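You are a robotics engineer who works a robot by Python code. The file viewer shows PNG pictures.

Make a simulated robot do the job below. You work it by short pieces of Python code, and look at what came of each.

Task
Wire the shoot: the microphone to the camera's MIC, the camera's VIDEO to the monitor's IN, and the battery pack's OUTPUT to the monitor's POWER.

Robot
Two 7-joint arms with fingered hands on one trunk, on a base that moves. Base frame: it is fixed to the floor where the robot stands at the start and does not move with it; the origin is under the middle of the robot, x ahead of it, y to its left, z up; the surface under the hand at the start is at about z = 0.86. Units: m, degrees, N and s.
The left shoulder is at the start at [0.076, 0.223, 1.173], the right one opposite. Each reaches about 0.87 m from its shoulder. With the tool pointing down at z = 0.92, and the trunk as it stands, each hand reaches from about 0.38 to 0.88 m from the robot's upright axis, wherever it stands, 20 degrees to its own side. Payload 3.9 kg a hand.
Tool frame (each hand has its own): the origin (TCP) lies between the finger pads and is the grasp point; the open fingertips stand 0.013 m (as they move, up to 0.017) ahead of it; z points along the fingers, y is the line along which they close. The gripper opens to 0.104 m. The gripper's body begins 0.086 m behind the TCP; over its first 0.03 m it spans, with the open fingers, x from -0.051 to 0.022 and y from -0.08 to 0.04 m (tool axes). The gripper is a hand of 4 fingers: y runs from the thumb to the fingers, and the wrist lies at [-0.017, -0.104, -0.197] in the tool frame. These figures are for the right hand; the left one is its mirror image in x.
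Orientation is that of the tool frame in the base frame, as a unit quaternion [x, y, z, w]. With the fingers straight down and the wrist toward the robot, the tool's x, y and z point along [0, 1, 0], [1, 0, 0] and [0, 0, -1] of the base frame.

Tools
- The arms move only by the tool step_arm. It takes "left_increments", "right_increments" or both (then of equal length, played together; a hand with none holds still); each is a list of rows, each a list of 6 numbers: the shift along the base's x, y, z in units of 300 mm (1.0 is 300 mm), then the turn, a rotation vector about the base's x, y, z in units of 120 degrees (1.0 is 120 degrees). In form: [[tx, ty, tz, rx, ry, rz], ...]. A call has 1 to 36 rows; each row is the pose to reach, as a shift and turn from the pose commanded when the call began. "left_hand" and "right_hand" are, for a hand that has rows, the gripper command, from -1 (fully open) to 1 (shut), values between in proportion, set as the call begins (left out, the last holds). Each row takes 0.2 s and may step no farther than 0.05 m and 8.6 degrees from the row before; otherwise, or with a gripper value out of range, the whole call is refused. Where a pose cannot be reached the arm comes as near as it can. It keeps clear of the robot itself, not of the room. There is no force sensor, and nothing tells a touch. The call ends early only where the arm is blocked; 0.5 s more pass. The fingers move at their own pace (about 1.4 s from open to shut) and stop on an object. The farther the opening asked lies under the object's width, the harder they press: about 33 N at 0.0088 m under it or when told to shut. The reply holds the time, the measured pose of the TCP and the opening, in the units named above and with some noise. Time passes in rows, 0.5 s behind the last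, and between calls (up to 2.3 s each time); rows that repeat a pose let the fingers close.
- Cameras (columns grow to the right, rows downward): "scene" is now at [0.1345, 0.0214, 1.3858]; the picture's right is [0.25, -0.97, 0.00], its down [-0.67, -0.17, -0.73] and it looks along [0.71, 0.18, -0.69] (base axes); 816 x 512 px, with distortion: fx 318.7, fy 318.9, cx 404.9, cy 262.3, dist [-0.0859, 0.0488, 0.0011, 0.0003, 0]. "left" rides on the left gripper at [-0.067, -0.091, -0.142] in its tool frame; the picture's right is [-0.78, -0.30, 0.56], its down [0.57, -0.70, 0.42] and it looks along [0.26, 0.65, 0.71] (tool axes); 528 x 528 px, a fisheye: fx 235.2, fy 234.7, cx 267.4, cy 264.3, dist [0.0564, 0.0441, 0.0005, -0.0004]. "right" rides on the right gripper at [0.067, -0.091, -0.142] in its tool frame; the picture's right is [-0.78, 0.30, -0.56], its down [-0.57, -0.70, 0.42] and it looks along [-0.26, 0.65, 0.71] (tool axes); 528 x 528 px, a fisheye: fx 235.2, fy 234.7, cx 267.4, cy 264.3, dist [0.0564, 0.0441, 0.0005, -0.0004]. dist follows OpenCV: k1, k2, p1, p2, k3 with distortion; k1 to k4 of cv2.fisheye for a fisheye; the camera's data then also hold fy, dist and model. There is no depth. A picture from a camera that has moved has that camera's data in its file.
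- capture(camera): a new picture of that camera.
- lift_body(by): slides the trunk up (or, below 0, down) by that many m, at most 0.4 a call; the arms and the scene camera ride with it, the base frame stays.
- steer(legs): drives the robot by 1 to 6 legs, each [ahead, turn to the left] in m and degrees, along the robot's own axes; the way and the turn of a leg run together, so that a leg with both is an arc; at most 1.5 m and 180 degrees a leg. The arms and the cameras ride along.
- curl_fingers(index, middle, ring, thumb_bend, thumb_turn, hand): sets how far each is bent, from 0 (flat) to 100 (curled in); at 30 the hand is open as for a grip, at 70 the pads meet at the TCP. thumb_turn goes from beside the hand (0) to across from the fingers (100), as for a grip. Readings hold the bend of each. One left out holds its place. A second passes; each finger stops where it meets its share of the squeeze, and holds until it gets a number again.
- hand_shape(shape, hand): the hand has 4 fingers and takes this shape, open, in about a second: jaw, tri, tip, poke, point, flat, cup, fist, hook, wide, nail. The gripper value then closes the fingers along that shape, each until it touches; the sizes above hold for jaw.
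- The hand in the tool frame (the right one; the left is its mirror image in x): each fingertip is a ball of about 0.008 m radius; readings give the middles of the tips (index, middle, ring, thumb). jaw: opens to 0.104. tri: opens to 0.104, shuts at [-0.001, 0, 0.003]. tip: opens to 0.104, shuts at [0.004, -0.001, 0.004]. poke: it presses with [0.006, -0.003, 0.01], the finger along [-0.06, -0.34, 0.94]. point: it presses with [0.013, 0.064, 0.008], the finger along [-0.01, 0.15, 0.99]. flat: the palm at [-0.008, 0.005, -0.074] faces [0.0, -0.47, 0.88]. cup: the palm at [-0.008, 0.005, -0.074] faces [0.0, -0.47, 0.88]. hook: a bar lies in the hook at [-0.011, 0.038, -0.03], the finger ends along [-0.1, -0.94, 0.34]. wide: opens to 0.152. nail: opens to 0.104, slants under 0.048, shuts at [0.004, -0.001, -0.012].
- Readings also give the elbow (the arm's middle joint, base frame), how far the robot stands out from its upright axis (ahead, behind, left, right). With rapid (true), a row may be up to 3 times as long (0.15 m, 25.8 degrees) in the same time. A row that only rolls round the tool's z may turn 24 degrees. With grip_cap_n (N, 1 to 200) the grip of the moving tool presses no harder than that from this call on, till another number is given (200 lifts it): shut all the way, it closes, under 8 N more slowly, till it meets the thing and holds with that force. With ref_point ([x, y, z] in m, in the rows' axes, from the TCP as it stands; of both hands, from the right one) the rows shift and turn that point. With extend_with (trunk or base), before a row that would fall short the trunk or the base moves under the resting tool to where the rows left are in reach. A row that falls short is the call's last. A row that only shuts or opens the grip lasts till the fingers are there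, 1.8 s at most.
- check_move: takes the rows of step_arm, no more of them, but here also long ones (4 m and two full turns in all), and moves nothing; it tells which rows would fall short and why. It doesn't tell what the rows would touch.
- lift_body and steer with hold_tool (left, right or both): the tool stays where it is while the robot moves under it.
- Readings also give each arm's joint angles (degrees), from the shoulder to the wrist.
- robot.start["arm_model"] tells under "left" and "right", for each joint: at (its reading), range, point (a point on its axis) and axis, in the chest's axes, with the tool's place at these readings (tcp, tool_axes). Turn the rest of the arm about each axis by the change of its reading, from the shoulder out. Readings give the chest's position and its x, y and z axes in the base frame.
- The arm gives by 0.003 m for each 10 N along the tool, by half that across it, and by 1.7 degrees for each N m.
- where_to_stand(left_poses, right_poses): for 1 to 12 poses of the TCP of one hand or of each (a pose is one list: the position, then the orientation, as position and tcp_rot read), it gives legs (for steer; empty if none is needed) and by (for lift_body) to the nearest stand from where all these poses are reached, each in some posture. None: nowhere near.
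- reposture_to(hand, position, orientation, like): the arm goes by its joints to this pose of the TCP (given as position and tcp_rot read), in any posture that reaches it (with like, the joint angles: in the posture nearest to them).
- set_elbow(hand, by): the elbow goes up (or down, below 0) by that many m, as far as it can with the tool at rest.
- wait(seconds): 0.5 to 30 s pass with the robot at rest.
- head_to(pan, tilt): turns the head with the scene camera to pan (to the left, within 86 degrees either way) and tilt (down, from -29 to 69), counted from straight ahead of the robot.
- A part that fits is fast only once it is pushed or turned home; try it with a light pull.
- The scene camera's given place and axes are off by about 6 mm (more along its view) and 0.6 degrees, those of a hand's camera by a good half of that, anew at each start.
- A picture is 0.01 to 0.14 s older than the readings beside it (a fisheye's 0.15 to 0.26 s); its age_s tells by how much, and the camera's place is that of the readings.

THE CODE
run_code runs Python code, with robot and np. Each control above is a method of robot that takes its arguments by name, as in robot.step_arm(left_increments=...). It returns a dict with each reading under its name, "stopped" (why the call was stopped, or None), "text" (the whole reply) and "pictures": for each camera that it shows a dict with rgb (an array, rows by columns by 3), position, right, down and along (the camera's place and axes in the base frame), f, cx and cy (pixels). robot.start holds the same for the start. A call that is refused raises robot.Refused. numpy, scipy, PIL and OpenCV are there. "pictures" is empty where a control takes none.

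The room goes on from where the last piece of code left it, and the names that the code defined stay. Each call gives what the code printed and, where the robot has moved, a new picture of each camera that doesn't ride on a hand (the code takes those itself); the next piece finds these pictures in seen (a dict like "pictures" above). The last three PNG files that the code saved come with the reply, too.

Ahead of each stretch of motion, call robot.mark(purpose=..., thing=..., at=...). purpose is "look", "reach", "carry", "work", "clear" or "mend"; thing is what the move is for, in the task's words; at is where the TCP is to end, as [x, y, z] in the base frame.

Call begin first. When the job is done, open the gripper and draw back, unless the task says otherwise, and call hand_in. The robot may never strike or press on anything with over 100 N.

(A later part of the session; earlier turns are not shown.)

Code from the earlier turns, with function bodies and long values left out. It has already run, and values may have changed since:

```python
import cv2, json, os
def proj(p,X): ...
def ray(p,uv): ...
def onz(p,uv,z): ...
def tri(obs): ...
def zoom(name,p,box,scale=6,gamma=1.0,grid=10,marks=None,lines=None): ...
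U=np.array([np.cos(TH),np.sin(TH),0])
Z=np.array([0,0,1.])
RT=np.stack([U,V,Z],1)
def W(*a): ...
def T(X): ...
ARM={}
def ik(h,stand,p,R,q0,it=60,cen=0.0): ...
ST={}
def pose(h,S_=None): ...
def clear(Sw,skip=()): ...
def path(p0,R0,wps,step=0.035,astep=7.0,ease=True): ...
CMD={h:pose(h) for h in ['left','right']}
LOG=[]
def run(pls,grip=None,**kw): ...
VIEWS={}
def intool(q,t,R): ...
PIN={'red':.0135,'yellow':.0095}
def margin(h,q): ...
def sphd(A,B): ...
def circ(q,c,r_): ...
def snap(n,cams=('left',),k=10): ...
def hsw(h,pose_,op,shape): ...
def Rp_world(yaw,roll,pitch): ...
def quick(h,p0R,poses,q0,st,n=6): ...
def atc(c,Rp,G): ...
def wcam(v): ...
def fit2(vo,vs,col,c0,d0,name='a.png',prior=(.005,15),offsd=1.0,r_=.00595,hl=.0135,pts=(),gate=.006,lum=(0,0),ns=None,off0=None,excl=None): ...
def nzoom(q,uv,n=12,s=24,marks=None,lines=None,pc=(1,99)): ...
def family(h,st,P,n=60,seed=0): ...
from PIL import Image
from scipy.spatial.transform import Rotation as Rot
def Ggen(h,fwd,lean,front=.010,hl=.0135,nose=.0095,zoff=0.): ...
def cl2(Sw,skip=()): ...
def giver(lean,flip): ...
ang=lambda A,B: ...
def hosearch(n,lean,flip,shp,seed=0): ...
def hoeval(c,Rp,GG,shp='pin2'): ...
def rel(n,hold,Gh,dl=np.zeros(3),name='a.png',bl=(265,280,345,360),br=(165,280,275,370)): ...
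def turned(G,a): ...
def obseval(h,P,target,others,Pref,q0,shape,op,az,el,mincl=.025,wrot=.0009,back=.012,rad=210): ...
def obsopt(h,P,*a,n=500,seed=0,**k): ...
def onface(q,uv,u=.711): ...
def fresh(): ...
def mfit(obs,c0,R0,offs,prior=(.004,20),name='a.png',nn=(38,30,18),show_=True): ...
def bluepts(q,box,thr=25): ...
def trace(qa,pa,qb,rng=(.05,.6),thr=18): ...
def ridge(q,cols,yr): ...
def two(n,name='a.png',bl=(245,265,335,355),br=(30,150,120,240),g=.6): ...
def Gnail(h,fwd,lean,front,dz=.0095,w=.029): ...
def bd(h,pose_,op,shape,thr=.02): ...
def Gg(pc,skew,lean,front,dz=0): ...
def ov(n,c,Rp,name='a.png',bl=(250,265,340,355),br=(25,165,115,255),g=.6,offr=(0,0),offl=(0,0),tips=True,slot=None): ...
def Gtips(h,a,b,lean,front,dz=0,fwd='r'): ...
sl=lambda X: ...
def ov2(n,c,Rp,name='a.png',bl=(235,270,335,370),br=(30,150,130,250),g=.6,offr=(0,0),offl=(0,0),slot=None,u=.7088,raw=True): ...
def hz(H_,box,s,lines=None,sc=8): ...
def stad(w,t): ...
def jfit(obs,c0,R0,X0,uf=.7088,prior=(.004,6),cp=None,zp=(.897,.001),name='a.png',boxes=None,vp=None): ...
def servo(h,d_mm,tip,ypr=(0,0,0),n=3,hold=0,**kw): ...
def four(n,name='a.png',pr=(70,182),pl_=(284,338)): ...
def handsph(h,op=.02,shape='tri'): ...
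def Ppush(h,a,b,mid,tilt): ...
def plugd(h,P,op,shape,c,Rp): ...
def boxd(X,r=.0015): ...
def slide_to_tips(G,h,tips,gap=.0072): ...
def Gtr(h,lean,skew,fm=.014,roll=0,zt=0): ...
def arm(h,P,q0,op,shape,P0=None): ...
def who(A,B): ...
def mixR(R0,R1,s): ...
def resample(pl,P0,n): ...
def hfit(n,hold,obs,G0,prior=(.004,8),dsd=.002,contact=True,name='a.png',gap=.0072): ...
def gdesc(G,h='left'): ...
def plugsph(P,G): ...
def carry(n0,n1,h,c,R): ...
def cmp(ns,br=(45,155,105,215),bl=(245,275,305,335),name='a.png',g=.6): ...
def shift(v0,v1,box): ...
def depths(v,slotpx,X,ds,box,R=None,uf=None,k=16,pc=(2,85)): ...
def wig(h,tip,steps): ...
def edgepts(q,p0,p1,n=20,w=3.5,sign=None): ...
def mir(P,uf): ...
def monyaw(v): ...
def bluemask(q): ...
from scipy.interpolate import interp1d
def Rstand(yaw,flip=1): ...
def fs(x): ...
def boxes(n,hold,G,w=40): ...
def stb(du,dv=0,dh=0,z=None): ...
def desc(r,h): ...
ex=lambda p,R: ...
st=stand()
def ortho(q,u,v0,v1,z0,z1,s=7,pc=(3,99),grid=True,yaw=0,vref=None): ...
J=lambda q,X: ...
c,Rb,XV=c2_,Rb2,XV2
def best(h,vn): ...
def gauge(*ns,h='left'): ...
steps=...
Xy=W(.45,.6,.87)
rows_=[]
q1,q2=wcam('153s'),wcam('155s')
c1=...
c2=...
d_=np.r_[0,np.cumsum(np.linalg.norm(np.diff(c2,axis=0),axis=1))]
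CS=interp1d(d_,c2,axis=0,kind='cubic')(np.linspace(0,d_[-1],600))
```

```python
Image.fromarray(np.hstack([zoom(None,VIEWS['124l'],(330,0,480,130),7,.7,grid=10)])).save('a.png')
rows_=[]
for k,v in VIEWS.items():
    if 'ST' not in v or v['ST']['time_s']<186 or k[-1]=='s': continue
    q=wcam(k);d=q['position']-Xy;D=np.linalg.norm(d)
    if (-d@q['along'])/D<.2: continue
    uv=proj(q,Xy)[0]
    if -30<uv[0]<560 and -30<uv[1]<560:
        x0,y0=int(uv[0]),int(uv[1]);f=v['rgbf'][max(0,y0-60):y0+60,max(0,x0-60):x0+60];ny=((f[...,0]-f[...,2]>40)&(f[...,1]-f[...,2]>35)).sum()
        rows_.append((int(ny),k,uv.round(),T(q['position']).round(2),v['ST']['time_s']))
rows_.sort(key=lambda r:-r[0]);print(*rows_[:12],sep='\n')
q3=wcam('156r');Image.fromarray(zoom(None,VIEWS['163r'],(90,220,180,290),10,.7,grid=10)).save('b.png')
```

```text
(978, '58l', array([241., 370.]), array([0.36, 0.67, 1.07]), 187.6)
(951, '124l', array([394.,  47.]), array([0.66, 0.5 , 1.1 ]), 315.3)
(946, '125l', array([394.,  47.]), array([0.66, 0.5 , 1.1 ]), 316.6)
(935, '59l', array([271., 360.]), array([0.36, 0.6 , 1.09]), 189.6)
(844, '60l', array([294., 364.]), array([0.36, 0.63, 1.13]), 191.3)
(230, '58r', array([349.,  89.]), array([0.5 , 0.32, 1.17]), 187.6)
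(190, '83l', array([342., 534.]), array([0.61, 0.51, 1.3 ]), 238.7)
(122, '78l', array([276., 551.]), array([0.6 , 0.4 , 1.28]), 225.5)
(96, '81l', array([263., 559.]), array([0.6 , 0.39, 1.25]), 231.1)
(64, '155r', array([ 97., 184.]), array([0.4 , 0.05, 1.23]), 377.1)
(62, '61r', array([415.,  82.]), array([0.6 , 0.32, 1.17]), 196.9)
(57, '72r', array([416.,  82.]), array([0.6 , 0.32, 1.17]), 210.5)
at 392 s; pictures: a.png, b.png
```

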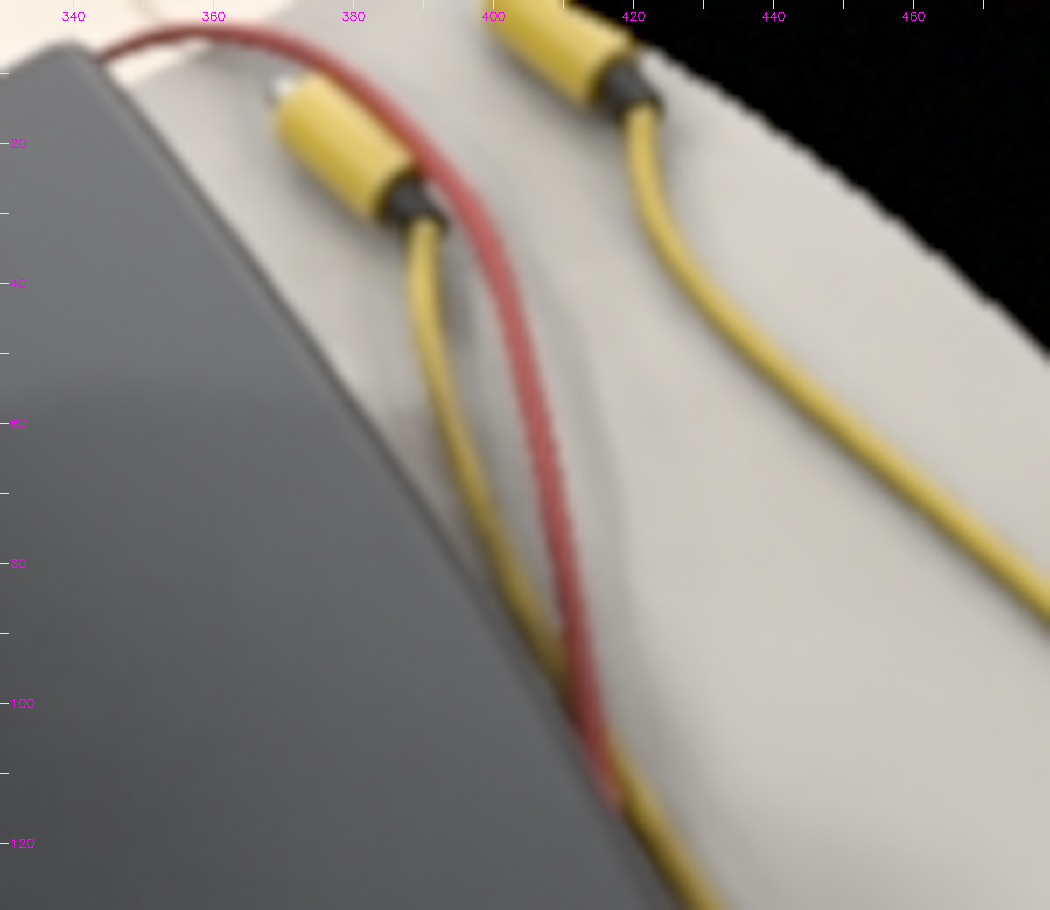

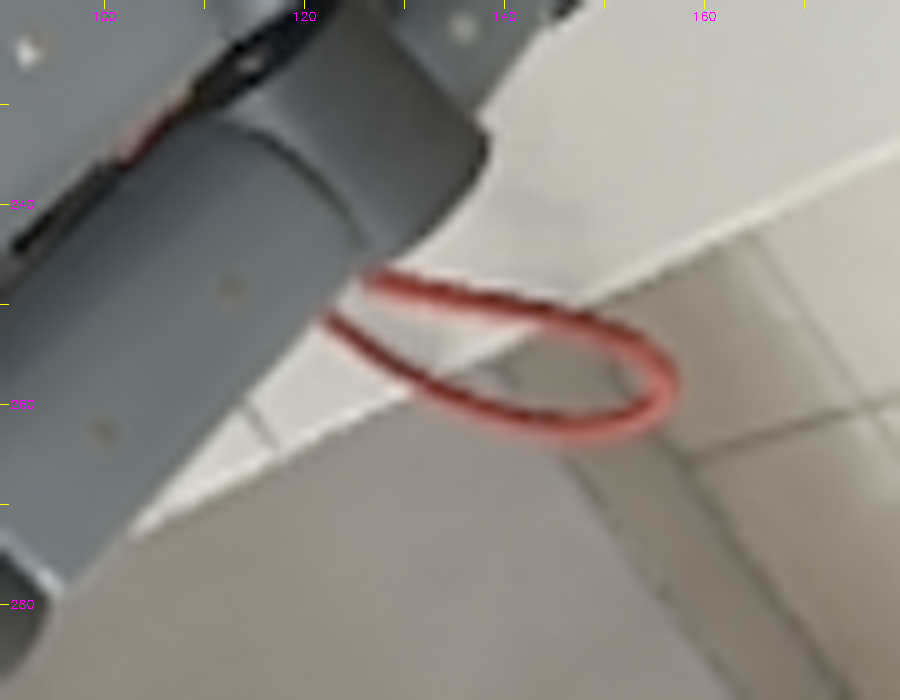

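```python
ks=[k for k in VIEWS if k[-1]=='l' and 'ST' in VIEWS[k] and 25<VIEWS[k]['ST']['time_s']<100]
print([(k,VIEWS[k]['ST']['time_s'],VIEWS[k]['ST']['left_shape']) for k in ks])
ims=[]
for k in ks[:24]:
    im=zoom(None,VIEWS[k],(225,250,335,360),2.4,.7,grid=0);im=cv2.resize(im,(264,264));cv2.putText(im,k,(5,255),0,.7,(255,0,255),2);ims.append(im)
ims+=[ims[0]*0]*(24-len(ims))
Image.fromarray(np.vstack([np.hstack(ims[i:i+6]) for i in(0,6,12,18)])).save('a.png')
for k in ks[:12]: print(k,VIEWS[k]['ST']['left_fingertips'],VIEWS[k]['ST']['left_opening'])
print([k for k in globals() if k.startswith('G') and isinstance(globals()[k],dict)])
```

```text
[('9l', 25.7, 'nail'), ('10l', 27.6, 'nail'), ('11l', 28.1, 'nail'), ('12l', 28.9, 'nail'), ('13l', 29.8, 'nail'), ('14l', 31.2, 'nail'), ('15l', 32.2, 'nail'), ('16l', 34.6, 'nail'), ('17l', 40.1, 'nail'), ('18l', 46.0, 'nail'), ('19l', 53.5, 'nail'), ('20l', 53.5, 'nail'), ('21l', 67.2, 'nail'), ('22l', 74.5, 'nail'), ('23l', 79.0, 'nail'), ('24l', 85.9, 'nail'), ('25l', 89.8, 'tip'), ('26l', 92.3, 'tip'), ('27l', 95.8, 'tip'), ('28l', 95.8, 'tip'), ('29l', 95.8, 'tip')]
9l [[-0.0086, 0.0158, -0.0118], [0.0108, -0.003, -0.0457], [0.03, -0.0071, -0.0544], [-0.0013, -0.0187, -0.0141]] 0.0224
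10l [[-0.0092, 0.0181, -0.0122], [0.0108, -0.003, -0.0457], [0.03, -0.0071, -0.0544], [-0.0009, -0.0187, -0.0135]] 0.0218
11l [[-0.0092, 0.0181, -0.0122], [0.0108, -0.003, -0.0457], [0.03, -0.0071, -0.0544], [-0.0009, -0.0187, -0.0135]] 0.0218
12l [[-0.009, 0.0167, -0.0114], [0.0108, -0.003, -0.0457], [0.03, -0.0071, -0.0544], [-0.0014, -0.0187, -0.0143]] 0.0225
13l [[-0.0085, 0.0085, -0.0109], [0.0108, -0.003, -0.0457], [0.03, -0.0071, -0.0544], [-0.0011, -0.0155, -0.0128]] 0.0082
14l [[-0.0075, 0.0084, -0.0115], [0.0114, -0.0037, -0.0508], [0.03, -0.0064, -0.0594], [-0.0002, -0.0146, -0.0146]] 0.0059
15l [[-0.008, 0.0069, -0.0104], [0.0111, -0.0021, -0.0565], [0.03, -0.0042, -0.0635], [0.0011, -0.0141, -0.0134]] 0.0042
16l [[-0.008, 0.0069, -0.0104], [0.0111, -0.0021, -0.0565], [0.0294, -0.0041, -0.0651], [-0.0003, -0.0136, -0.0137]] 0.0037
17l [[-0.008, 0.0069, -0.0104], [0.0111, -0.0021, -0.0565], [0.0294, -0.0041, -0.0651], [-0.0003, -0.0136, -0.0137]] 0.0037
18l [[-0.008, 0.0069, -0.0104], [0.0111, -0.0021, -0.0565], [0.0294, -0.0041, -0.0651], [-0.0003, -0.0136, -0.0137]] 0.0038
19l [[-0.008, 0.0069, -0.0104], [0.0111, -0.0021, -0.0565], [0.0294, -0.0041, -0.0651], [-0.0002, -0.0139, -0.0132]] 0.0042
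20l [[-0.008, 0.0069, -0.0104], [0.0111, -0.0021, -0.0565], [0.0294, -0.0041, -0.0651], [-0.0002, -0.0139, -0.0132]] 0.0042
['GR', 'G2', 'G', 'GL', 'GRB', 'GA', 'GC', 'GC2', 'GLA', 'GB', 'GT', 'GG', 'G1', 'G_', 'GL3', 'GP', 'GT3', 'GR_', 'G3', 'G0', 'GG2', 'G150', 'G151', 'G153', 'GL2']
at 392 s; pictures: a.png
```

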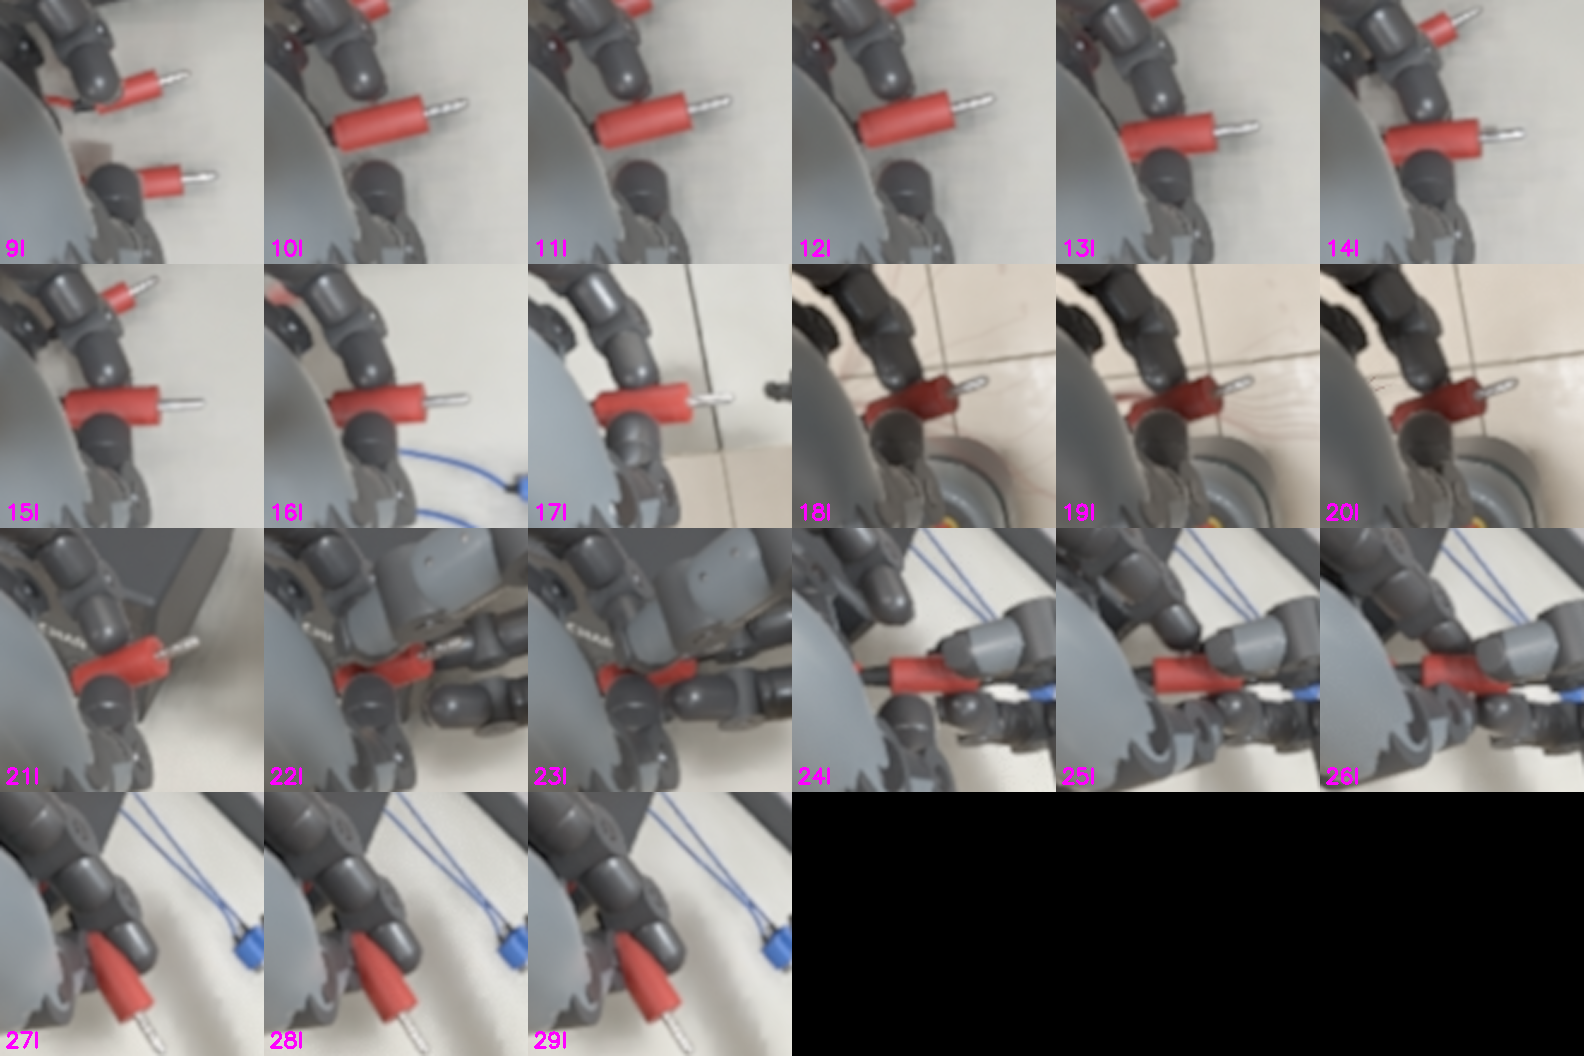

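```python
for k in ['G2','G','GRB','GA','GC','GC2','GLA','GB']:
    g_=globals()[k];print(k,(g_['c']*1e3).round(1),g_['Rp'][:,0].round(2),g_['Rp'][:,2].round(2))
print(PIN)
for v in['13l','16l','20l']:
    try:
        t_,R_=best('left',v);cc,dd_=fit2(v,[],'red',[-.004,-.003,-.005],[-.95,-.3,0],name=v+'.png',prior=(.002,15))
    except Exception as e: print(v,e)
for i in (32,38,44,58,64): print(i,LOG[i]['left_joint angles'],LOG[i]['right_joint angles'],LOG[i]['left_fingertips'],LOG[i]['right_fingertips'])
print(ARM['left']['rng'].round(),ARM['right']['rng'].round())
```

```text
G2 [12.1 -1.9  9.8] [-0.78  0.11 -0.61] [-0.13 -0.99 -0.02]
G [ 6.9 -1.2  4. ] [ 0.9  -0.24  0.37] [ 0.36 -0.1  -0.93]
GRB [ 0.9 -1.   7.7] [0.75 0.04 0.65] [ 0.65  0.03 -0.76]
GA [ -0.8 -16.   -9.4] [-0.08 -0.98  0.2 ] [ 0.93 -0.    0.37]
GC [-1.5 -1.  13.5] [ 0.  0. -1.] [ 0. -1.  0.]
GC2 [-1.5 -1.  13. ] [ 0.  0. -1.] [ 0.34 -0.94  0.  ]
GLA [-1.8  2.7  8.8] [-0.82  0.17  0.54] [-0.53  0.11 -0.84]
GB [ 6.1 -1.   6.1] [-0.96  0.    0.28] [-0.28  0.   -0.96]
{'red': 0.0135, 'yellow': 0.0095}
13l 'CMD'
16l 'CMD'
c [-0.0038 -0.0044 -0.005 ] d [-0.97  -0.242  0.015] off [] | world c [0.2435 0.5224 0.9027] d [0.964 0.255 0.071]
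32 [-20.1, 72.8, -32.8, 83.9, -11.4, 69.7, 162.2] [68.0, -1.6, -87.4, 79.6, -147.2, 84.5, 37.5] [[-0.0063, -0.0103, -0.0018], [0.0109, -0.0026, -0.0565], [0.03, -0.0032, -0.0644], [0.012, 0.0032, -0.0045]] [[0.0083, 0.0088, 0.0034], [-0.0122, 0.0085, 0.0027], [-0.0301, -0.0046, -0.0647], [-0.0002, -0.0121, 0.0021]]
38 [-20.1, 72.8, -32.8, 83.9, -11.4, 69.7, 162.2] [68.6, -1.4, -86.4, 75.3, -146.2, 81.2, 34.1] [[-0.0063, -0.0103, -0.0018], [0.0109, -0.0026, -0.0565], [0.03, -0.0032, -0.0644], [0.012, 0.0032, -0.0045]] [[0.0083, 0.0088, 0.0034], [-0.0111, 0.008, 0.0041], [-0.03, -0.0036, -0.0643], [-0.0009, -0.0113, 0.0022]]
44 [-38.0, 75.4, -1.2, 127.6, 13.1, 0.0, 151.3] [95.4, -1.6, -78.4, 78.9, -132.1, 88.8, 23.8] [[-0.006, -0.0111, -0.0037], [0.0109, -0.0026, -0.0565], [0.03, -0.0032, -0.0644], [0.012, 0.0032, -0.0045]] [[0.0065, 0.0077, 0.0036], [-0.0117, 0.0104, 0.0032], [-0.0298, -0.0071, -0.0574], [-0.0013, -0.0086, 0.0011]]
58 [23.2, 62.0, -50.6, 99.8, 41.4, -40.3, 156.4] [44.2, 26.3, -44.3, 97.9, -131.5, 29.3, 37.4] [[-0.0085, 0.0126, 0.0038], [0.0107, 0.009, 0.0025], [0.0305, -0.004, -0.0639], [-0.0001, -0.0107, 0.0035]] [[0.0086, 0.0215, 0.004], [-0.0113, 0.0212, 0.0045], [-0.0301, -0.0078, -0.0545], [-0.0004, -0.0225, 0.0033]]
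64 [30.2, 57.2, -51.6, 92.3, 48.8, -46.7, 152.9] [44.2, 26.3, -44.3, 97.9, -131.5, 29.3, 37.4] [[-0.0079, 0.0107, 0.0014], [0.0115, 0.0088, 0.0039], [0.0305, -0.004, -0.0639], [0.0029, -0.0107, 0.0024]] [[0.0086, 0.0215, 0.004], [-0.0113, 0.0212, 0.0045], [-0.0301, -0.0078, -0.0545], [-0.0004, -0.0225, 0.0033]]
[[ -66.  170.]
 [ -23.  147.]
 [-147.  147.]
 [   2.  144.]
 [-164.  164.]
 [-115.  115.]
 [-172.  172.]] [[ -66.  170.]
 [ -23.  147.]
 [-147.  147.]
 [   2.  144.]
 [-164.  164.]
 [-115.  115.]
 [-172.  172.]]
at 392 s; pictures: 20l.png
```

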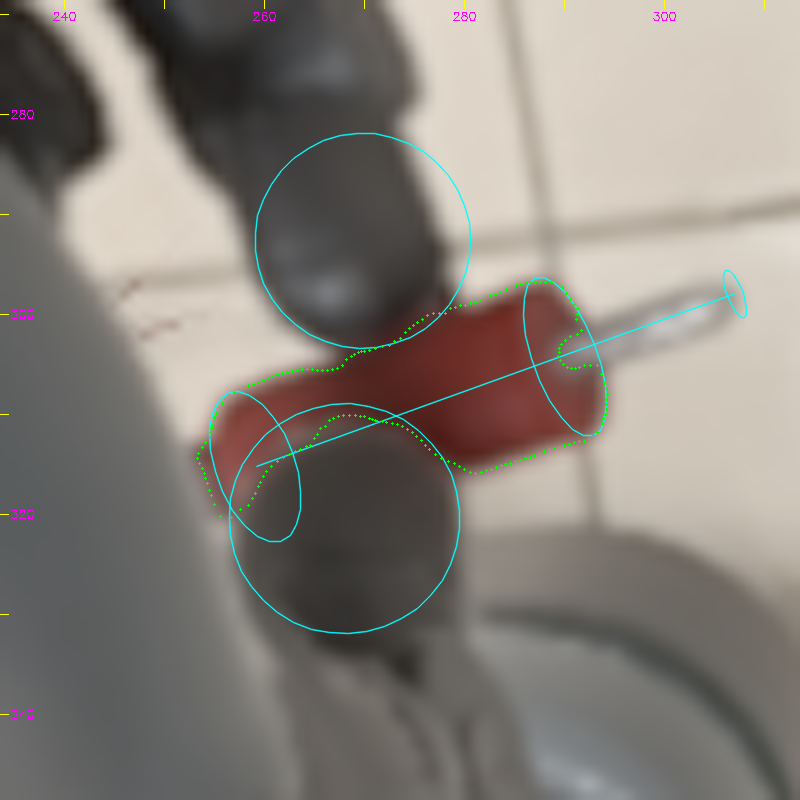

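```python
_hs8=handsph
def handsph(h,op=.02,shape='tri'):
    if shape=='nailc':
        sg=1 if h=='left' else -1;S_=_hs8('left',op,'nail').copy();o=max(0,op-.006)/2
        S_[0]=[-.008,.008+o,-.011,.008];S_[5]=[-.0005,-.0145-o*.5,-.0135,.0085]
        S_=np.vstack([S_[:-2],[[-.008,.008+o,-.004,.006],[-.0005,-.014-o*.5,-.006,.006],[-.009,.018+o,-.015,.009],[-.001,-.025-o*.5,-.016,.0105]],S_[-2:]]);S_[:,0]*=sg;return S_
    if shape=='trik':   # tri with the ring knuckle as measured
        S_=_hs8(h,op,'tri').copy();sg=1 if h=='left' else -1;S_[15]=[sg*.034,.025,-.037,.012];return S_
    return _hs8(h,op,shape)
def Gnail(h,lean,front,skew=13,fwd='i'):
    sg=1 if h=='left' else -1;s=np.radians(skew);L_=np.radians(lean);x=np.array([-sg*np.cos(s),-np.sin(s),0])*(1 if fwd=='i' else -1);z=np.array([0,0,1.])
    d=x*np.cos(L_)+z*np.sin(L_);up=x*np.sin(L_)-z*np.cos(L_)
    return dict(c=np.array([-sg*.0042,-.0035,-.0055])+(front-.0135)*d,Rp=np.stack([d,np.cross(up,d),up],1),tip=.023,hl=.0135,nose=.0095)
Rx=lambda a:Rot.from_euler('x',a,degrees=True).as_matrix()
def relclr(Gg_,Gt,phi,g='left',t='right',op=.024,sweep=True):
    Pg=atc(np.zeros(3),np.eye(3),Gg_);Pt=atc(np.zeros(3),Rx(phi),Gt);A=hsw(g,Pg,.006,'nailc')
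    d0=sphd(A,hsw(t,Pt,.008,'trik'));d1=sphd(A,hsw(t,Pt,op,'trik'))
    return min(d0,d1)
for fw,lt in(('i',32),('r',20),('r',36)):
    Gt=Ggen('right',fw,lt);print('taker',fw,lt)
    for lg in(-25,0,20):
        print('  lean',lg,[(fg,)+(lambda v:(round(max(v)*1e3),[int(p) for p,x in zip(range(0,360,15),v) if x>max(v)-.002]))([relclr(Gnail('left',lg,fg*1e-3),Gt,p) for p in range(0,360,15)]) for fg in(5,13,22)])
```

```text
taker i 32
  lean -25 [(5, -1, [75, 90, 105]), (13, -4, [75, 90]), (22, -6, [75, 90, 195, 210, 270])]
  lean 0 [(5, -4, [105, 150, 165, 180]), (13, -7, [75, 90]), (22, -6, [75, 90, 210])]
  lean 20 [(5, -5, [75, 90, 105, 165, 180]), (13, -8, [90]), (22, -9, [165, 210])]
taker r 20
  lean -25 [(5, 2, [240]), (13, -2, [225, 240]), (22, -7, [90, 240])]
  lean 0 [(5, -4, [210, 225]), (13, -6, [195, 210, 225]), (22, -10, [135, 150, 270])]
  lean 20 [(5, -5, [195, 210]), (13, -8, [180, 225, 255]), (22, -11, [105, 135])]
taker r 36
  lean -25 [(5, 2, [225, 240]), (13, -3, [225, 240]), (22, -6, [90])]
  lean 0 [(5, -2, [210, 225]), (13, -7, [90, 180, 195, 225]), (22, -9, [240, 255, 270])]
  lean 20 [(5, -4, [195, 210]), (13, -8, [165, 180, 225]), (22, -10, [135, 150, 255])]
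at 392 s; pictures: none, as the robot has not moved
```

```python
for fw,lt,ft in(('i',25,.014),('i',15,.014),('r',20,.014),('r',30,.014),('r',30,.016)):
    Gt=Ggen('right',fw,lt,front=ft);print('taker',fw,lt,ft)
    for lg in(-22,-10):
      for fg in(4,6):
        v=[relclr(Gnail('left',lg,fg*1e-3),Gt,p) for p in range(0,360,10)];p=int(np.argmax(v))*10
        Pg=atc(np.zeros(3),np.eye(3),Gnail('left',lg,fg*1e-3));Pt=atc(np.zeros(3),Rx(p),Gt);A=hsw('left',Pg,.006,'nailc')
        print('   lean',lg,'fg',fg,round(max(v)*1e3,1),[int(p) for p,x in zip(range(0,360,10),v) if x>max(v)-.002],who(A,hsw('right',Pt,.008,'trik')),who(A,hsw('right',Pt,.024,'trik')))
XO_=W(.405,.250,.8975);XP_=W(.7085,.279,.8975)
def sockc(h,G,X,roll):
    P=atc(X-G['hl']*U,Rp_world(0,roll,0),G);r=cl2(hsw(h,P,.008,'trik'));k=min(r,key=lambda k:r[k][0]);return P,(round(r[k][0]*1e3),k,r[k][1])
for h in('right','left'):
  for fw,lt,ft in(('r',22,.014),('r',30,.014),('i',20,.014)):
    for nm,X in(('OUT',XO_),('POW',XP_)):
        o=[]
        for roll in(-45,-25,0,25,45):
            P,cl_=sockc(h,Ggen(h,fw,lt,front=ft),X,roll);q,e,m=quick(h,CMD[h],[P],ST[h+'_joint angles'],st,8);o.append((roll,cl_,round(margin(h,q)) if e<1e-3 else 'X'))
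        print(h,fw,lt,nm,o)
```

```text
taker i 25 0.014
   lean -22 fg 4 3.0 [90, 100, 110, 120, 130, 140] (np.float64(3.1), 5, 5) (np.float64(3.0), 11, 5)
   lean -22 fg 6 1.3 [80, 90, 100, 110, 120, 130, 140] (np.float64(1.3), 5, 5) (np.float64(1.8), 11, 5)
   lean -10 fg 4 0.8 [110, 120, 130, 140, 150, 160, 170] (np.float64(0.8), 5, 5) (np.float64(1.1), 11, 5)
   lean -10 fg 6 -1.1 [100, 110, 120, 130, 140, 150, 160, 170] (np.float64(-1.1), 5, 5) (np.float64(0.5), 11, 5)
taker i 15 0.014
   lean -22 fg 4 2.9 [90, 100, 110, 120, 130, 140] (np.float64(3.3), 5, 5) (np.float64(2.9), 11, 5)
   lean -22 fg 6 1.5 [80, 90, 100, 110, 120, 130, 140] (np.float64(1.5), 5, 5) (np.float64(1.7), 11, 5)
   lean -10 fg 4 0.8 [110, 120, 130, 140, 150, 160] (np.float64(1.0), 5, 5) (np.float64(0.8), 11, 5)
   lean -10 fg 6 -0.9 [100, 110, 120, 130, 140, 150, 160] (np.float64(-0.9), 5, 5) (np.float64(0.2), 11, 5)
taker r 20 0.014
   lean -22 fg 4 3.7 [230, 240] (np.float64(3.7), 28, 10) (np.float64(3.7), 10, 5)
   lean -22 fg 6 2.7 [230, 240] (np.float64(2.8), 28, 10) (np.float64(2.7), 10, 5)
   lean -10 fg 4 -0.3 [200, 210, 220, 230, 240] (np.float64(0.8), 28, 10) (np.float64(-0.3), 10, 5)
   lean -10 fg 6 -0.8 [210, 220, 230] (np.float64(-0.4), 28, 10) (np.float64(-0.8), 10, 5)
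taker r 30 0.014
   lean -22 fg 4 3.5 [220, 230, 240, 250] (np.float64(4.8), 28, 10) (np.float64(3.5), 10, 5)
   lean -22 fg 6 2.6 [220, 230, 240, 250] (np.float64(3.9), 28, 10) (np.float64(2.6), 10, 5)
   lean -10 fg 4 0.4 [200, 210, 220, 230, 240] (np.float64(0.4), 28, 10) (np.float64(1.0), 10, 5)
   lean -10 fg 6 -0.8 [200, 210, 220, 230, 240] (np.float64(-0.8), 28, 10) (np.float64(0.6), 10, 5)
taker r 30 0.016
   lean -22 fg 4 4.6 [220, 230, 240, 250, 260] (np.float64(5.9), 28, 10) (np.float64(4.6), 10, 5)
   lean -22 fg 6 3.5 [220, 230, 240, 250] (np.float64(4.8), 28, 10) (np.float64(3.5), 10, 5)
   lean -10 fg 4 1.6 [200, 210, 220, 240] (np.float64(1.8), 28, 10) (np.float64(1.6), 10, 5)
   lean -10 fg 6 0.4 [200, 210, 220, 230, 240] (np.float64(0.4), 28, 10) (np.float64(1.0), 10, 5)
right r 22 OUT [(-45, (-4, 'bat', 15), 42), (-25, (-4, 'bat', 15), 27), (0, (-4, 'bat', 15), 16), (25, (1, 'bat', 15), 15), (45, (4, 'bat', 16), 22)]
right r 22 POW [(-45, (-20, 'bat', 27), 'X'), (-25, (-20, 'bat', 27), 32), (0, (6, 'mon', 15), 49), (25, (-1, 'mon', 15), 40), (45, (-1, 'mon', 15), 'X')]
right r 30 OUT [(-45, (3, 'bat', 15), 45), (-25, (3, 'bat', 15), 31), (0, (3, 'bat', 15), 17), (25, (6, 'bat', 15), 'X'), (45, (6, 'bat', 10), 'X')]
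right r 30 POW [(-45, (-22, 'bat', 27), 'X'), (-25, (-22, 'bat', 27), 47), (0, (4, 'bat', 27), 55), (25, (5, 'mon', 15), 'X'), (45, (5, 'mon', 15), 'X')]
right i 20 OUT [(-45, (7, 'bat', 0), 11), (-25, (7, 'bat', 0), 9), (0, (7, 'bat', 0), 'X'), (25, (7, 'bat', 0), 'X'), (45, (7, 'bat', 0), 'X')]
right i 20 POW [(-45, (9, 'mon', 0), 16), (-25, (9, 'mon', 0), 15), (0, (9, 'mon', 0), 'X'), (25, (9, 'mon', 0), 'X'), (45, (-11, 'cam', 26), 'X')]
left r 22 OUT [(-45, (-4, 'bat', 15), 30), (-25, (-4, 'bat', 15), 32), (0, (-4, 'bat', 15), 25), (25, (-4, 'bat', 15), 26), (45, (-4, 'bat', 15), 33)]
left r 22 POW [(-45, (4, 'mon', 15), 'X'), (-25, (-1, 'mon', 15), 'X'), (0, (-4, 'lens', 27), 39), (25, (-8, 'cambody', 27), 26), (45, (-22, 'cam', 27), 'X')]
left r 30 OUT [(-45, (3, 'bat', 15), 28), (-25, (3, 'bat', 15), 30), (0, (3, 'bat', 15), 25), (25, (3, 'bat', 15), 27), (45, (3, 'bat', 15), 31)]
left r 30 POW [(-45, (9, 'mon', 10), 'X'), (-25, (-11, 'lens', 27), 32), (0, (-20, 'lens', 27), 45), (25, (-18, 'cambody', 27), 41), (45, (-22, 'cam', 27), 'X')]
left i 20 OUT [(-45, (7, 'bat', 0), 'X'), (-25, (7, 'bat', 0), 1), (0, (7, 'bat', 0), 20), (25, (7, 'bat', 0), 31), (45, (7, 'bat', 0), 23)]
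left i 20 POW [(-45, (9, 'mon', 0), 'X'), (-25, (9, 'mon', 0), 'X'), (0, (9, 'mon', 0), 'X'), (25, (9, 'mon', 0), 'X'), (45, (9, 'mon', 0), 'X')]
at 392 s; pictures: none, as the robot has not moved
```

```python
print([(k,'CMD' in VIEWS[k]) for k in VIEWS if k[:2] in('20','21','22','23') and len(k)==3])
try:
    cc,dd_=fit2('21l',['21r'],'red',[-.005,-.004,-.009],[-.97,-.24,0],name='a.png',prior=(.006,15),offsd=1.5)
except Exception as e: print(e)
def pc(v,box):
    return zoom(None,VIEWS[v],box,10,.8,grid=5)
Image.fromarray(np.hstack([pc('146s',(195,10,255,70)),pc('155s',(260,0,320,60))])).save('b.png')
for v in ['10l','12l','13l','14l']:
    S_=VIEWS[v]['ST'];p,R=pose('left',S_);tp_=np.array(S_['left_fingertips'])[[0,3]];print(v,T(p+tp_@R.T).round(4),(RT.T@R).round(2).tolist())
```

```text
[('20l', True), ('21l', True), ('21r', True), ('21s', True), ('22l', True), ('22r', True), ('23l', True), ('23r', True)]
c [-0.006  -0.0064 -0.0088] d [-0.968 -0.246 -0.054] off [2.7 2.7] | world c [0.3455 0.119  1.0055] d [ 0.331 -0.716  0.615]
10l [[0.8563 0.0423 0.8702]
 [0.8189 0.0471 0.8713]] [[-0.11, 0.99, -0.04], [0.93, 0.09, -0.34], [-0.34, -0.07, -0.94]]
12l [[0.8551 0.0415 0.8672]
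 [0.8192 0.0465 0.8698]] [[-0.11, 0.99, -0.03], [0.94, 0.09, -0.34], [-0.34, -0.07, -0.94]]
13l [[0.8458 0.0414 0.8679]
 [0.8212 0.0468 0.8689]] [[-0.11, 0.99, -0.03], [0.94, 0.09, -0.34], [-0.34, -0.07, -0.94]]
14l [[0.8461 0.043  0.8896]
 [0.8226 0.0488 0.8918]] [[-0.11, 0.99, -0.04], [0.94, 0.09, -0.34], [-0.34, -0.07, -0.94]]
at 392 s; pictures: a.png, b.png
```

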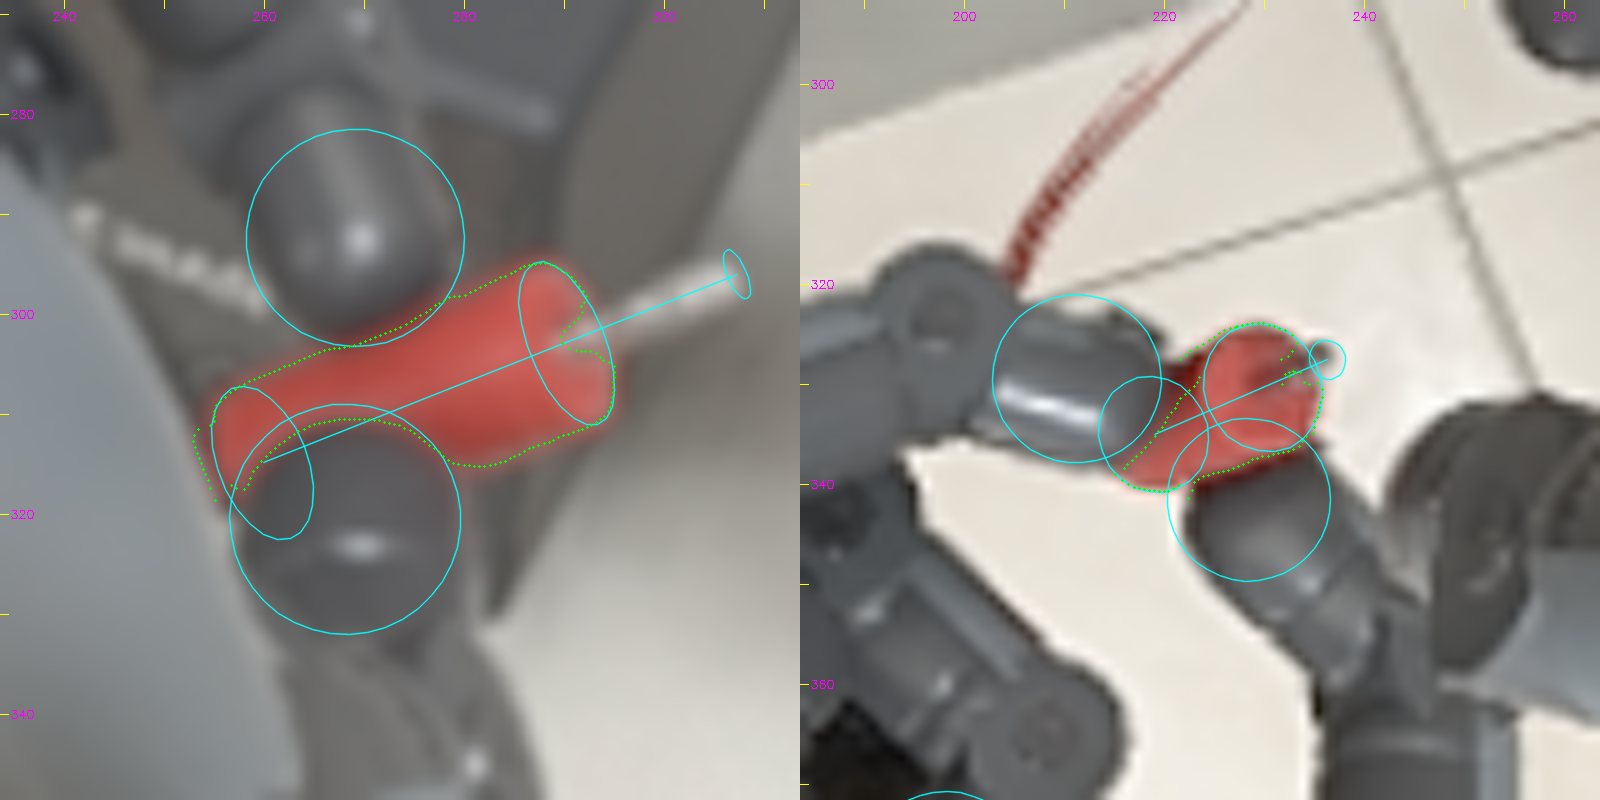

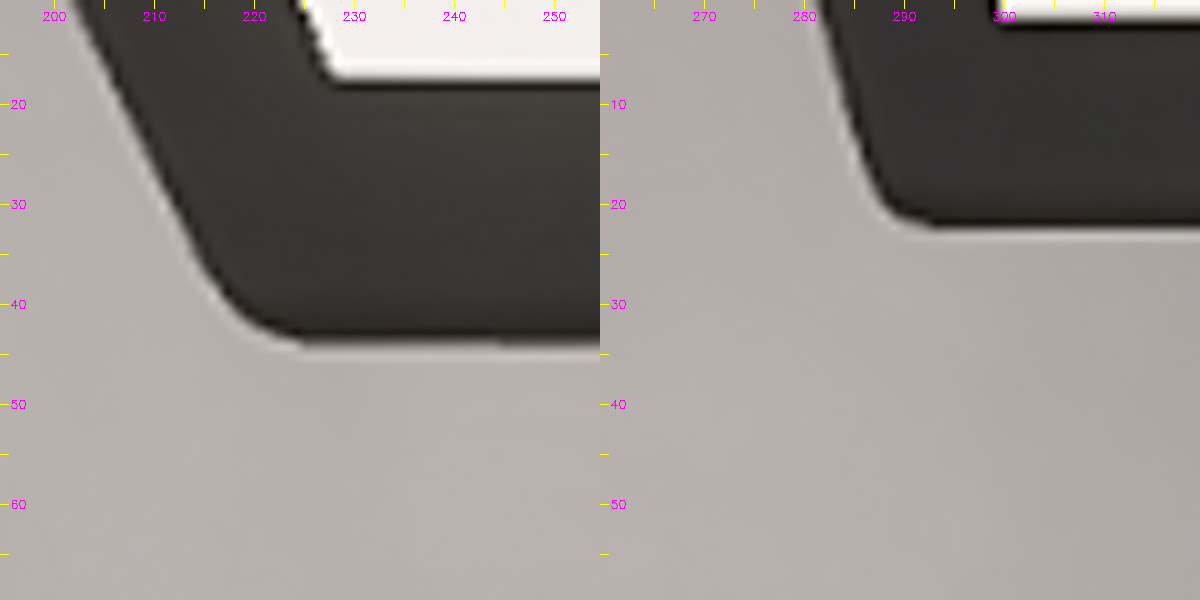

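```python
for a_,b_ in(((227.5,18),(299.3,2.3)),((219.8,44),(288,22.5))):
    X,res=tri([(wcam('146s'),a_),(wcam('155s'),b_)]);print(X.round(3),T(X).round(3),res)
def handsph(h,op=.02,shape='tri'):
    if shape=='nailc':
        sg=1 if h=='left' else -1;S_=_hs8('left',op,'nail').copy();o=max(0,op-.006)/2
        S_[0]=[-.008,.008+o,-.0105,.0078];S_[5]=[-.0005,-.0145-o*.5,-.0135,.008]
        S_=np.vstack([S_[:-2],[[-.008,.008+o,-.006,.005],[-.0005,-.014-o*.5,-.009,.005],[-.009,.018+o,-.015,.009],[-.001,-.025-o*.5,-.016,.0105]],S_[-2:]]);S_[:,0]*=sg;return S_
    if shape=='trik':
        S_=_hs8(h,op,'tri').copy();sg=1 if h=='left' else -1;S_[15]=[sg*.034,.025,-.037,.012];return S_
    return _hs8(h,op,shape)
def Gnail(h,lean,front,skew=14,fwd='i'):
    sg=1 if h=='left' else -1;s=np.radians(skew);L_=np.radians(lean);x=np.array([-sg*np.cos(s),-np.sin(s),0])*(1 if fwd=='i' else -1);z=np.array([0,0,1.])
    d=x*np.cos(L_)+z*np.sin(L_);up=x*np.sin(L_)-z*np.cos(L_)
    return dict(c=np.array([-sg*.0043,-.0038,-.0105])+(front-.0135)*d,Rp=np.stack([d,np.cross(up,d),up],1),tip=.023,hl=.0135,nose=.0095)
for fw,lt,ft in(('r',33,.013),('r',25,.013),('i',30,.012)):
    Gt=Ggen('right',fw,lt,front=ft);print('taker',fw,lt,ft)
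    for lg in(-40,-30,-20):
      for fg in(5,7):
        v=[relclr(Gnail('left',lg,fg*1e-3),Gt,p) for p in range(0,360,10)];p=int(np.argmax(v))*10
        Pg=atc(np.zeros(3),np.eye(3),Gnail('left',lg,fg*1e-3));Pt=atc(np.zeros(3),Rx(p),Gt);A=hsw('left',Pg,.006,'nailc')
        print('   lean',lg,'fg',fg,round(max(v)*1e3,1),[int(p) for p,x in zip(range(0,360,10),v) if x>max(v)-.002],who(A,hsw('right',Pt,.008,'trik')),who(A,hsw('right',Pt,.024,'trik')))
```

```text
[0.55 0.41 1.46] [0.432 0.533 1.46 ] [[0.1, 0.2], [-0.0, -0.1]]
[0.562 0.428 1.442] [0.438 0.554 1.442] [[-0.2, -0.3], [0.1, 0.3]]
taker r 33 0.013
   lean -40 fg 5 3.8 [230, 240, 250] (np.float64(3.8), 28, 10) (np.float64(4.9), 10, 5)
   lean -40 fg 7 3.1 [230, 240, 250] (np.float64(3.1), 28, 10) (np.float64(3.7), 10, 5)
   lean -30 fg 5 1.5 [220, 230, 240, 250, 260] (np.float64(3.6), 28, 10) (np.float64(1.5), 10, 5)
   lean -30 fg 7 0.5 [220, 230, 240, 250, 260, 270] (np.float64(2.9), 28, 10) (np.float64(0.5), 10, 5)
   lean -20 fg 5 -1.2 [200, 210, 220, 230, 240] (np.float64(-1.2), 28, 10) (np.float64(-0.8), 10, 5)
   lean -20 fg 7 -2.2 [200, 210, 220, 230, 240] (np.float64(-2.2), 28, 10) (np.float64(-1.3), 10, 5)
taker r 25 0.013
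   lean -40 fg 5 3.6 [240, 250, 260] (np.float64(3.6), 27, 10) (np.float64(5.1), 10, 6)
   lean -40 fg 7 3.0 [240, 250, 260] (np.float64(3.0), 27, 10) (np.float64(3.2), 10, 6)
   lean -30 fg 5 1.6 [220, 230, 240, 250] (np.float64(2.7), 28, 10) (np.float64(1.6), 10, 5)
   lean -30 fg 7 0.6 [220, 230, 240] (np.float64(1.9), 28, 10) (np.float64(0.6), 10, 5)
   lean -20 fg 5 -1.8 [200, 210, 220, 230, 240] (np.float64(0.6), 10, 6) (np.float64(-1.8), 10, 6)
   lean -20 fg 7 -2.6 [100, 210, 220, 230, 240] (np.float64(-1.5), 28, 10) (np.float64(-2.6), 10, 5)
taker i 30 0.012
   lean -40 fg 5 1.4 [80, 90, 100, 110, 120] (np.float64(1.4), 5, 5) (np.float64(3.6), 11, 5)
   lean -40 fg 7 0.5 [80, 90, 100, 110] (np.float64(0.5), 28, 0) (np.float64(0.5), 11, 5)
   lean -30 fg 5 -0.1 [90, 100, 110, 120, 130] (np.float64(-0.1), 5, 5) (np.float64(2.3), 11, 5)
   lean -30 fg 7 -1.5 [90, 100, 110, 120] (np.float64(-0.7), 5, 5) (np.float64(-1.5), 11, 5)
   lean -20 fg 5 -0.9 [110, 120, 130, 140] (np.float64(-0.6), 5, 5) (np.float64(-0.9), 11, 5)
   lean -20 fg 7 -2.3 [110, 120, 130] (np.float64(-2.3), 5, 5) (np.float64(-1.6), 11, 5)
at 392 s; pictures: none, as the robot has not moved
```

```python
_clear0=clear
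def clear(Sw,skip=()):
    r=_clear0(Sw,skip);P=Sw[:,:3];d=np.linalg.norm(np.maximum(0,np.c_[0.54-P[:,0],1.44-P[:,2],P[:,1]-.445]),axis=1)-Sw[:,3];r['cabinet']=(d.min(),int(d.argmin()));return r
def Gn(lean,front,ti=(-.0085,.0085,-.0109),tt=(-.0011,-.0155,-.0128),below=.002):
    ti,tt=np.array(ti),np.array(tt);e=(ti-tt)/np.linalg.norm(ti-tt);x=np.cross([0,0,1.],e);x/=np.linalg.norm(x);z=np.cross(e,x);L_=np.radians(lean)
    d=x*np.cos(L_)+z*np.sin(L_);up=x*np.sin(L_)-z*np.cos(L_)
    return dict(c=(ti+tt)/2+(front-.0135)*d-below*up,Rp=np.stack([d,np.cross(up,d),up],1),tip=.023,hl=.0135,nose=.0095)
GN=Gn(-32,.007);print(GN['Rp'].round(2),GN['c'])
qs=wcam('155s');print(T(onz(qs,(309.7,329.8),.867).reshape(3)),T(onz(qs,(312.7,322.5),.867).reshape(3)),T(onz(qs,(307,338),.867).reshape(3)))
cy1=W(.397,.648,.867);yy1=-176.
PK=atc(cy1,Rp_world(yy1,0,0),GN);print('pick',T(PK[0]),(RT.T@PK[1]).round(2))
Sw=hsw('left',PK,.022,'nailc');print([(int(i),round((Sw[i,2]-Sw[i,3]-.861)*1e3,1),T(Sw[i,:3]).round(3).tolist()) for i in np.argsort(Sw[:,2]-Sw[:,3])[:8]])
q=np.array(ST['left_joint angles'])
PKpre=(PK[0]+Z*.085,PK[1])
for P_ in path(*CMD['left'],[(CMD['left'][0]-CMD['left'][1][:,2]*.05,CMD['left'][1]),PKpre,PK]):
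    q,e,pts=ik('left',st,*P_,q);print(T(P_[0]).round(3),q.round(),round(e,4),round(margin('left',q)),T(pts[3]).round(2))
qK=q
fam=family('left',st,PK,40);print(np.round(sorted(fam,key=lambda q:-margin('left',q))[:10]))
```

```text
[[-0.82 -0.29  0.49]
 [-0.21  0.95  0.22]
 [-0.53  0.08 -0.85]] [-0.00043093 -0.00255867 -0.00672408]
[0.39637923 0.64873572 0.867     ] [0.41596884 0.65048536 0.867     ] [0.37551954 0.64537384 0.867     ]
pick [0.40163475 0.64549846 0.86207993] [[ 0.8   0.28  0.53]
 [ 0.35 -0.94 -0.04]
 [ 0.49  0.22 -0.85]]
[(6, np.float64(-3.2), [0.379, 0.684, 0.869]), (30, np.float64(-2.7), [0.384, 0.673, 0.869]), (28, np.float64(-0.5), [0.391, 0.663, 0.866]), (5, np.float64(0.2), [0.389, 0.663, 0.869]), (27, np.float64(0.7), [0.396, 0.628, 0.867]), (0, np.float64(1.7), [0.394, 0.628, 0.871]), (29, np.float64(6.0), [0.394, 0.619, 0.876]), (1, np.float64(9.4), [0.393, 0.612, 0.88])]
[0.404 0.403 0.916] [ 50.  70. -78. 122.  98. -31. -61.] 0.0 22 [0.22 0.78 1.26]
[0.399 0.408 0.947] [ 52.  74. -76. 126. 100. -32. -60.] 0.0 18 [0.21 0.79 1.28]
[0.396 0.431 0.949] [ 49.  80. -77. 131.  95. -26. -57.] 0.0 13 [0.18 0.8  1.29]
[0.396 0.463 0.949] [ 46.  86. -77. 133.  96. -21. -59.] 0.0 11 [0.16 0.81 1.31]
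[0.397 0.495 0.949] [ 43.  91. -75. 133. 103. -18. -67.] 0.0 11 [0.14 0.82 1.32]
[0.397 0.527 0.949] [ 40.  96. -72. 132. 116. -16. -79.] 0.0 12 [0.12 0.83 1.34]
[0.398 0.558 0.948] [ 32.  99. -63. 130. 131. -16. -94.] 0.0 14 [0.1  0.83 1.35]
[0.399 0.59  0.948] [  11.  100.  -43.  126.  142.  -17. -106.] 0.0 18 [0.08 0.83 1.35]
[0.401 0.622 0.948] [ -14.   99.  -18.  123.  148.  -19. -113.] 0.0 16 [0.05 0.83 1.34]
[0.402 0.645 0.947] [ -30.   94.   -3.  121.  150.  -17. -117.] 0.0 14 [0.03 0.83 1.33]
[0.402 0.645 0.922] [ -24.   91.  -11.  119.  149.  -16. -120.] 0.0 15 [0.03 0.83 1.3 ]
[0.402 0.645 0.891] [ -16.   87.  -21.  115.  149.  -16. -124.] 0.0 15 [0.03 0.83 1.28]
[0.402 0.645 0.872] [ -13.   84.  -25.  112.  148.  -16. -126.] 0.0 16 [0.04 0.83 1.26]
[0.402 0.645 0.862] [ -12.   83.  -26.  111.  148.  -17. -127.] 0.0 16 [0.04 0.83 1.26]
[[-22.  66. -23.  98. -34.  26.  35.]
 [-20.  72. -29. 101. -19.  22.  25.]
 [-23.  30.  10.  93. -86.  56.  59.]
 [-24.  33.   7.  93. -83.  53.  58.]
 [-24.  35.   6.  93. -82.  52.  58.]
 [-25.  41.   1.  93. -74.  47.  57.]
 [-25.  52.  -9.  94. -59.  37.  51.]
 [-25.  44.  -2.  93. -70.  44.  55.]
 [-20.  17.  20.  93. -99.  67.  58.]
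 [-17.  77. -36. 104.  -1.  19.  10.]]
at 392 s; pictures: none, as the robot has not moved
```

```python
for v in('12l','13l'):
    P_=pose('left',VIEWS[v]['ST']);Sw=hsw('left',P_,.022 if v=='12l' else .008,'nailc');print(v,[(int(i),round((Sw[i,2]-Sw[i,3]-.861)*1e3,1)) for i in np.argsort(Sw[:,2]-Sw[:,3])[:7]])
ti,tt=np.array([-.0085,.0085,-.0109]),np.array([-.0011,-.0155,-.0128])
for lean in(20,0,-12,-20,-32):
    o=[]
    for dr in(0,4,8,12):
        G_=Gn(lean,.007);R_=Rp_world(0,0,0)@Rx(dr)@G_['Rp'].T;S_=np.vstack([hsw('left',(np.zeros(3),R_),op,'nailc') for op in(.022,.008)]);zz=S_[:,2]-S_[:,3];z0=-zz.min()-.001
        o.append((dr,int(zz.argmin()%33),round((z0+(R_@ti)[2])*1e3,1),round((z0+(R_@tt)[2])*1e3,1)))
    print(lean,o)
t_,R_=best('left','21l');qq=intool(wcam('21r'),t_,R_)
Image.fromarray(zoom(None,qq,(170,295,280,405),9,.6,grid=5,lines=[circ(qq,s_[:3],s_[3])-[2.7,2.7] for s_ in handsph('left',.005,'nailc')[[0,1,2,5,6,7,27,28,29,30]]])).save('a.png')
```

```text
12l [(27, np.float64(-4.2)), (0, np.float64(-2.7)), (28, np.float64(-1.5)), (5, np.float64(-0.3)), (29, np.float64(-0.1)), (30, np.float64(0.5)), (1, np.float64(2.5))]
13l [(27, np.float64(-2.9)), (0, np.float64(-1.5)), (28, np.float64(-1.0)), (5, np.float64(0.3)), (30, np.float64(1.0)), (29, np.float64(1.2)), (1, np.float64(3.8))]
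20 [(0, 27, np.float64(9.0), np.float64(9.0)), (4, 28, np.float64(9.6), np.float64(7.8)), (8, 28, np.float64(11.5), np.float64(8.0)), (12, 30, np.float64(14.1), np.float64(8.9))]
0 [(0, 27, np.float64(8.9), np.float64(8.9)), (4, 30, np.float64(10.0), np.float64(8.2)), (8, 6, np.float64(12.7), np.float64(9.2)), (12, 6, np.float64(16.1), np.float64(10.9))]
-12 [(0, 27, np.float64(8.6), np.float64(8.6)), (4, 30, np.float64(10.8), np.float64(9.1)), (8, 6, np.float64(14.3), np.float64(10.8)), (12, 6, np.float64(17.7), np.float64(12.5))]
-20 [(0, 30, np.float64(8.7), np.float64(8.7)), (4, 6, np.float64(11.9), np.float64(10.2)), (8, 6, np.float64(15.4), np.float64(11.9)), (12, 6, np.float64(18.9), np.float64(13.6))]
-32 [(0, 6, np.float64(10.2), np.float64(10.2)), (4, 6, np.float64(13.7), np.float64(12.0)), (8, 6, np.float64(17.2), np.float64(13.7)), (12, 6, np.float64(20.6), np.float64(15.4))]
at 392 s; pictures: a.png
```

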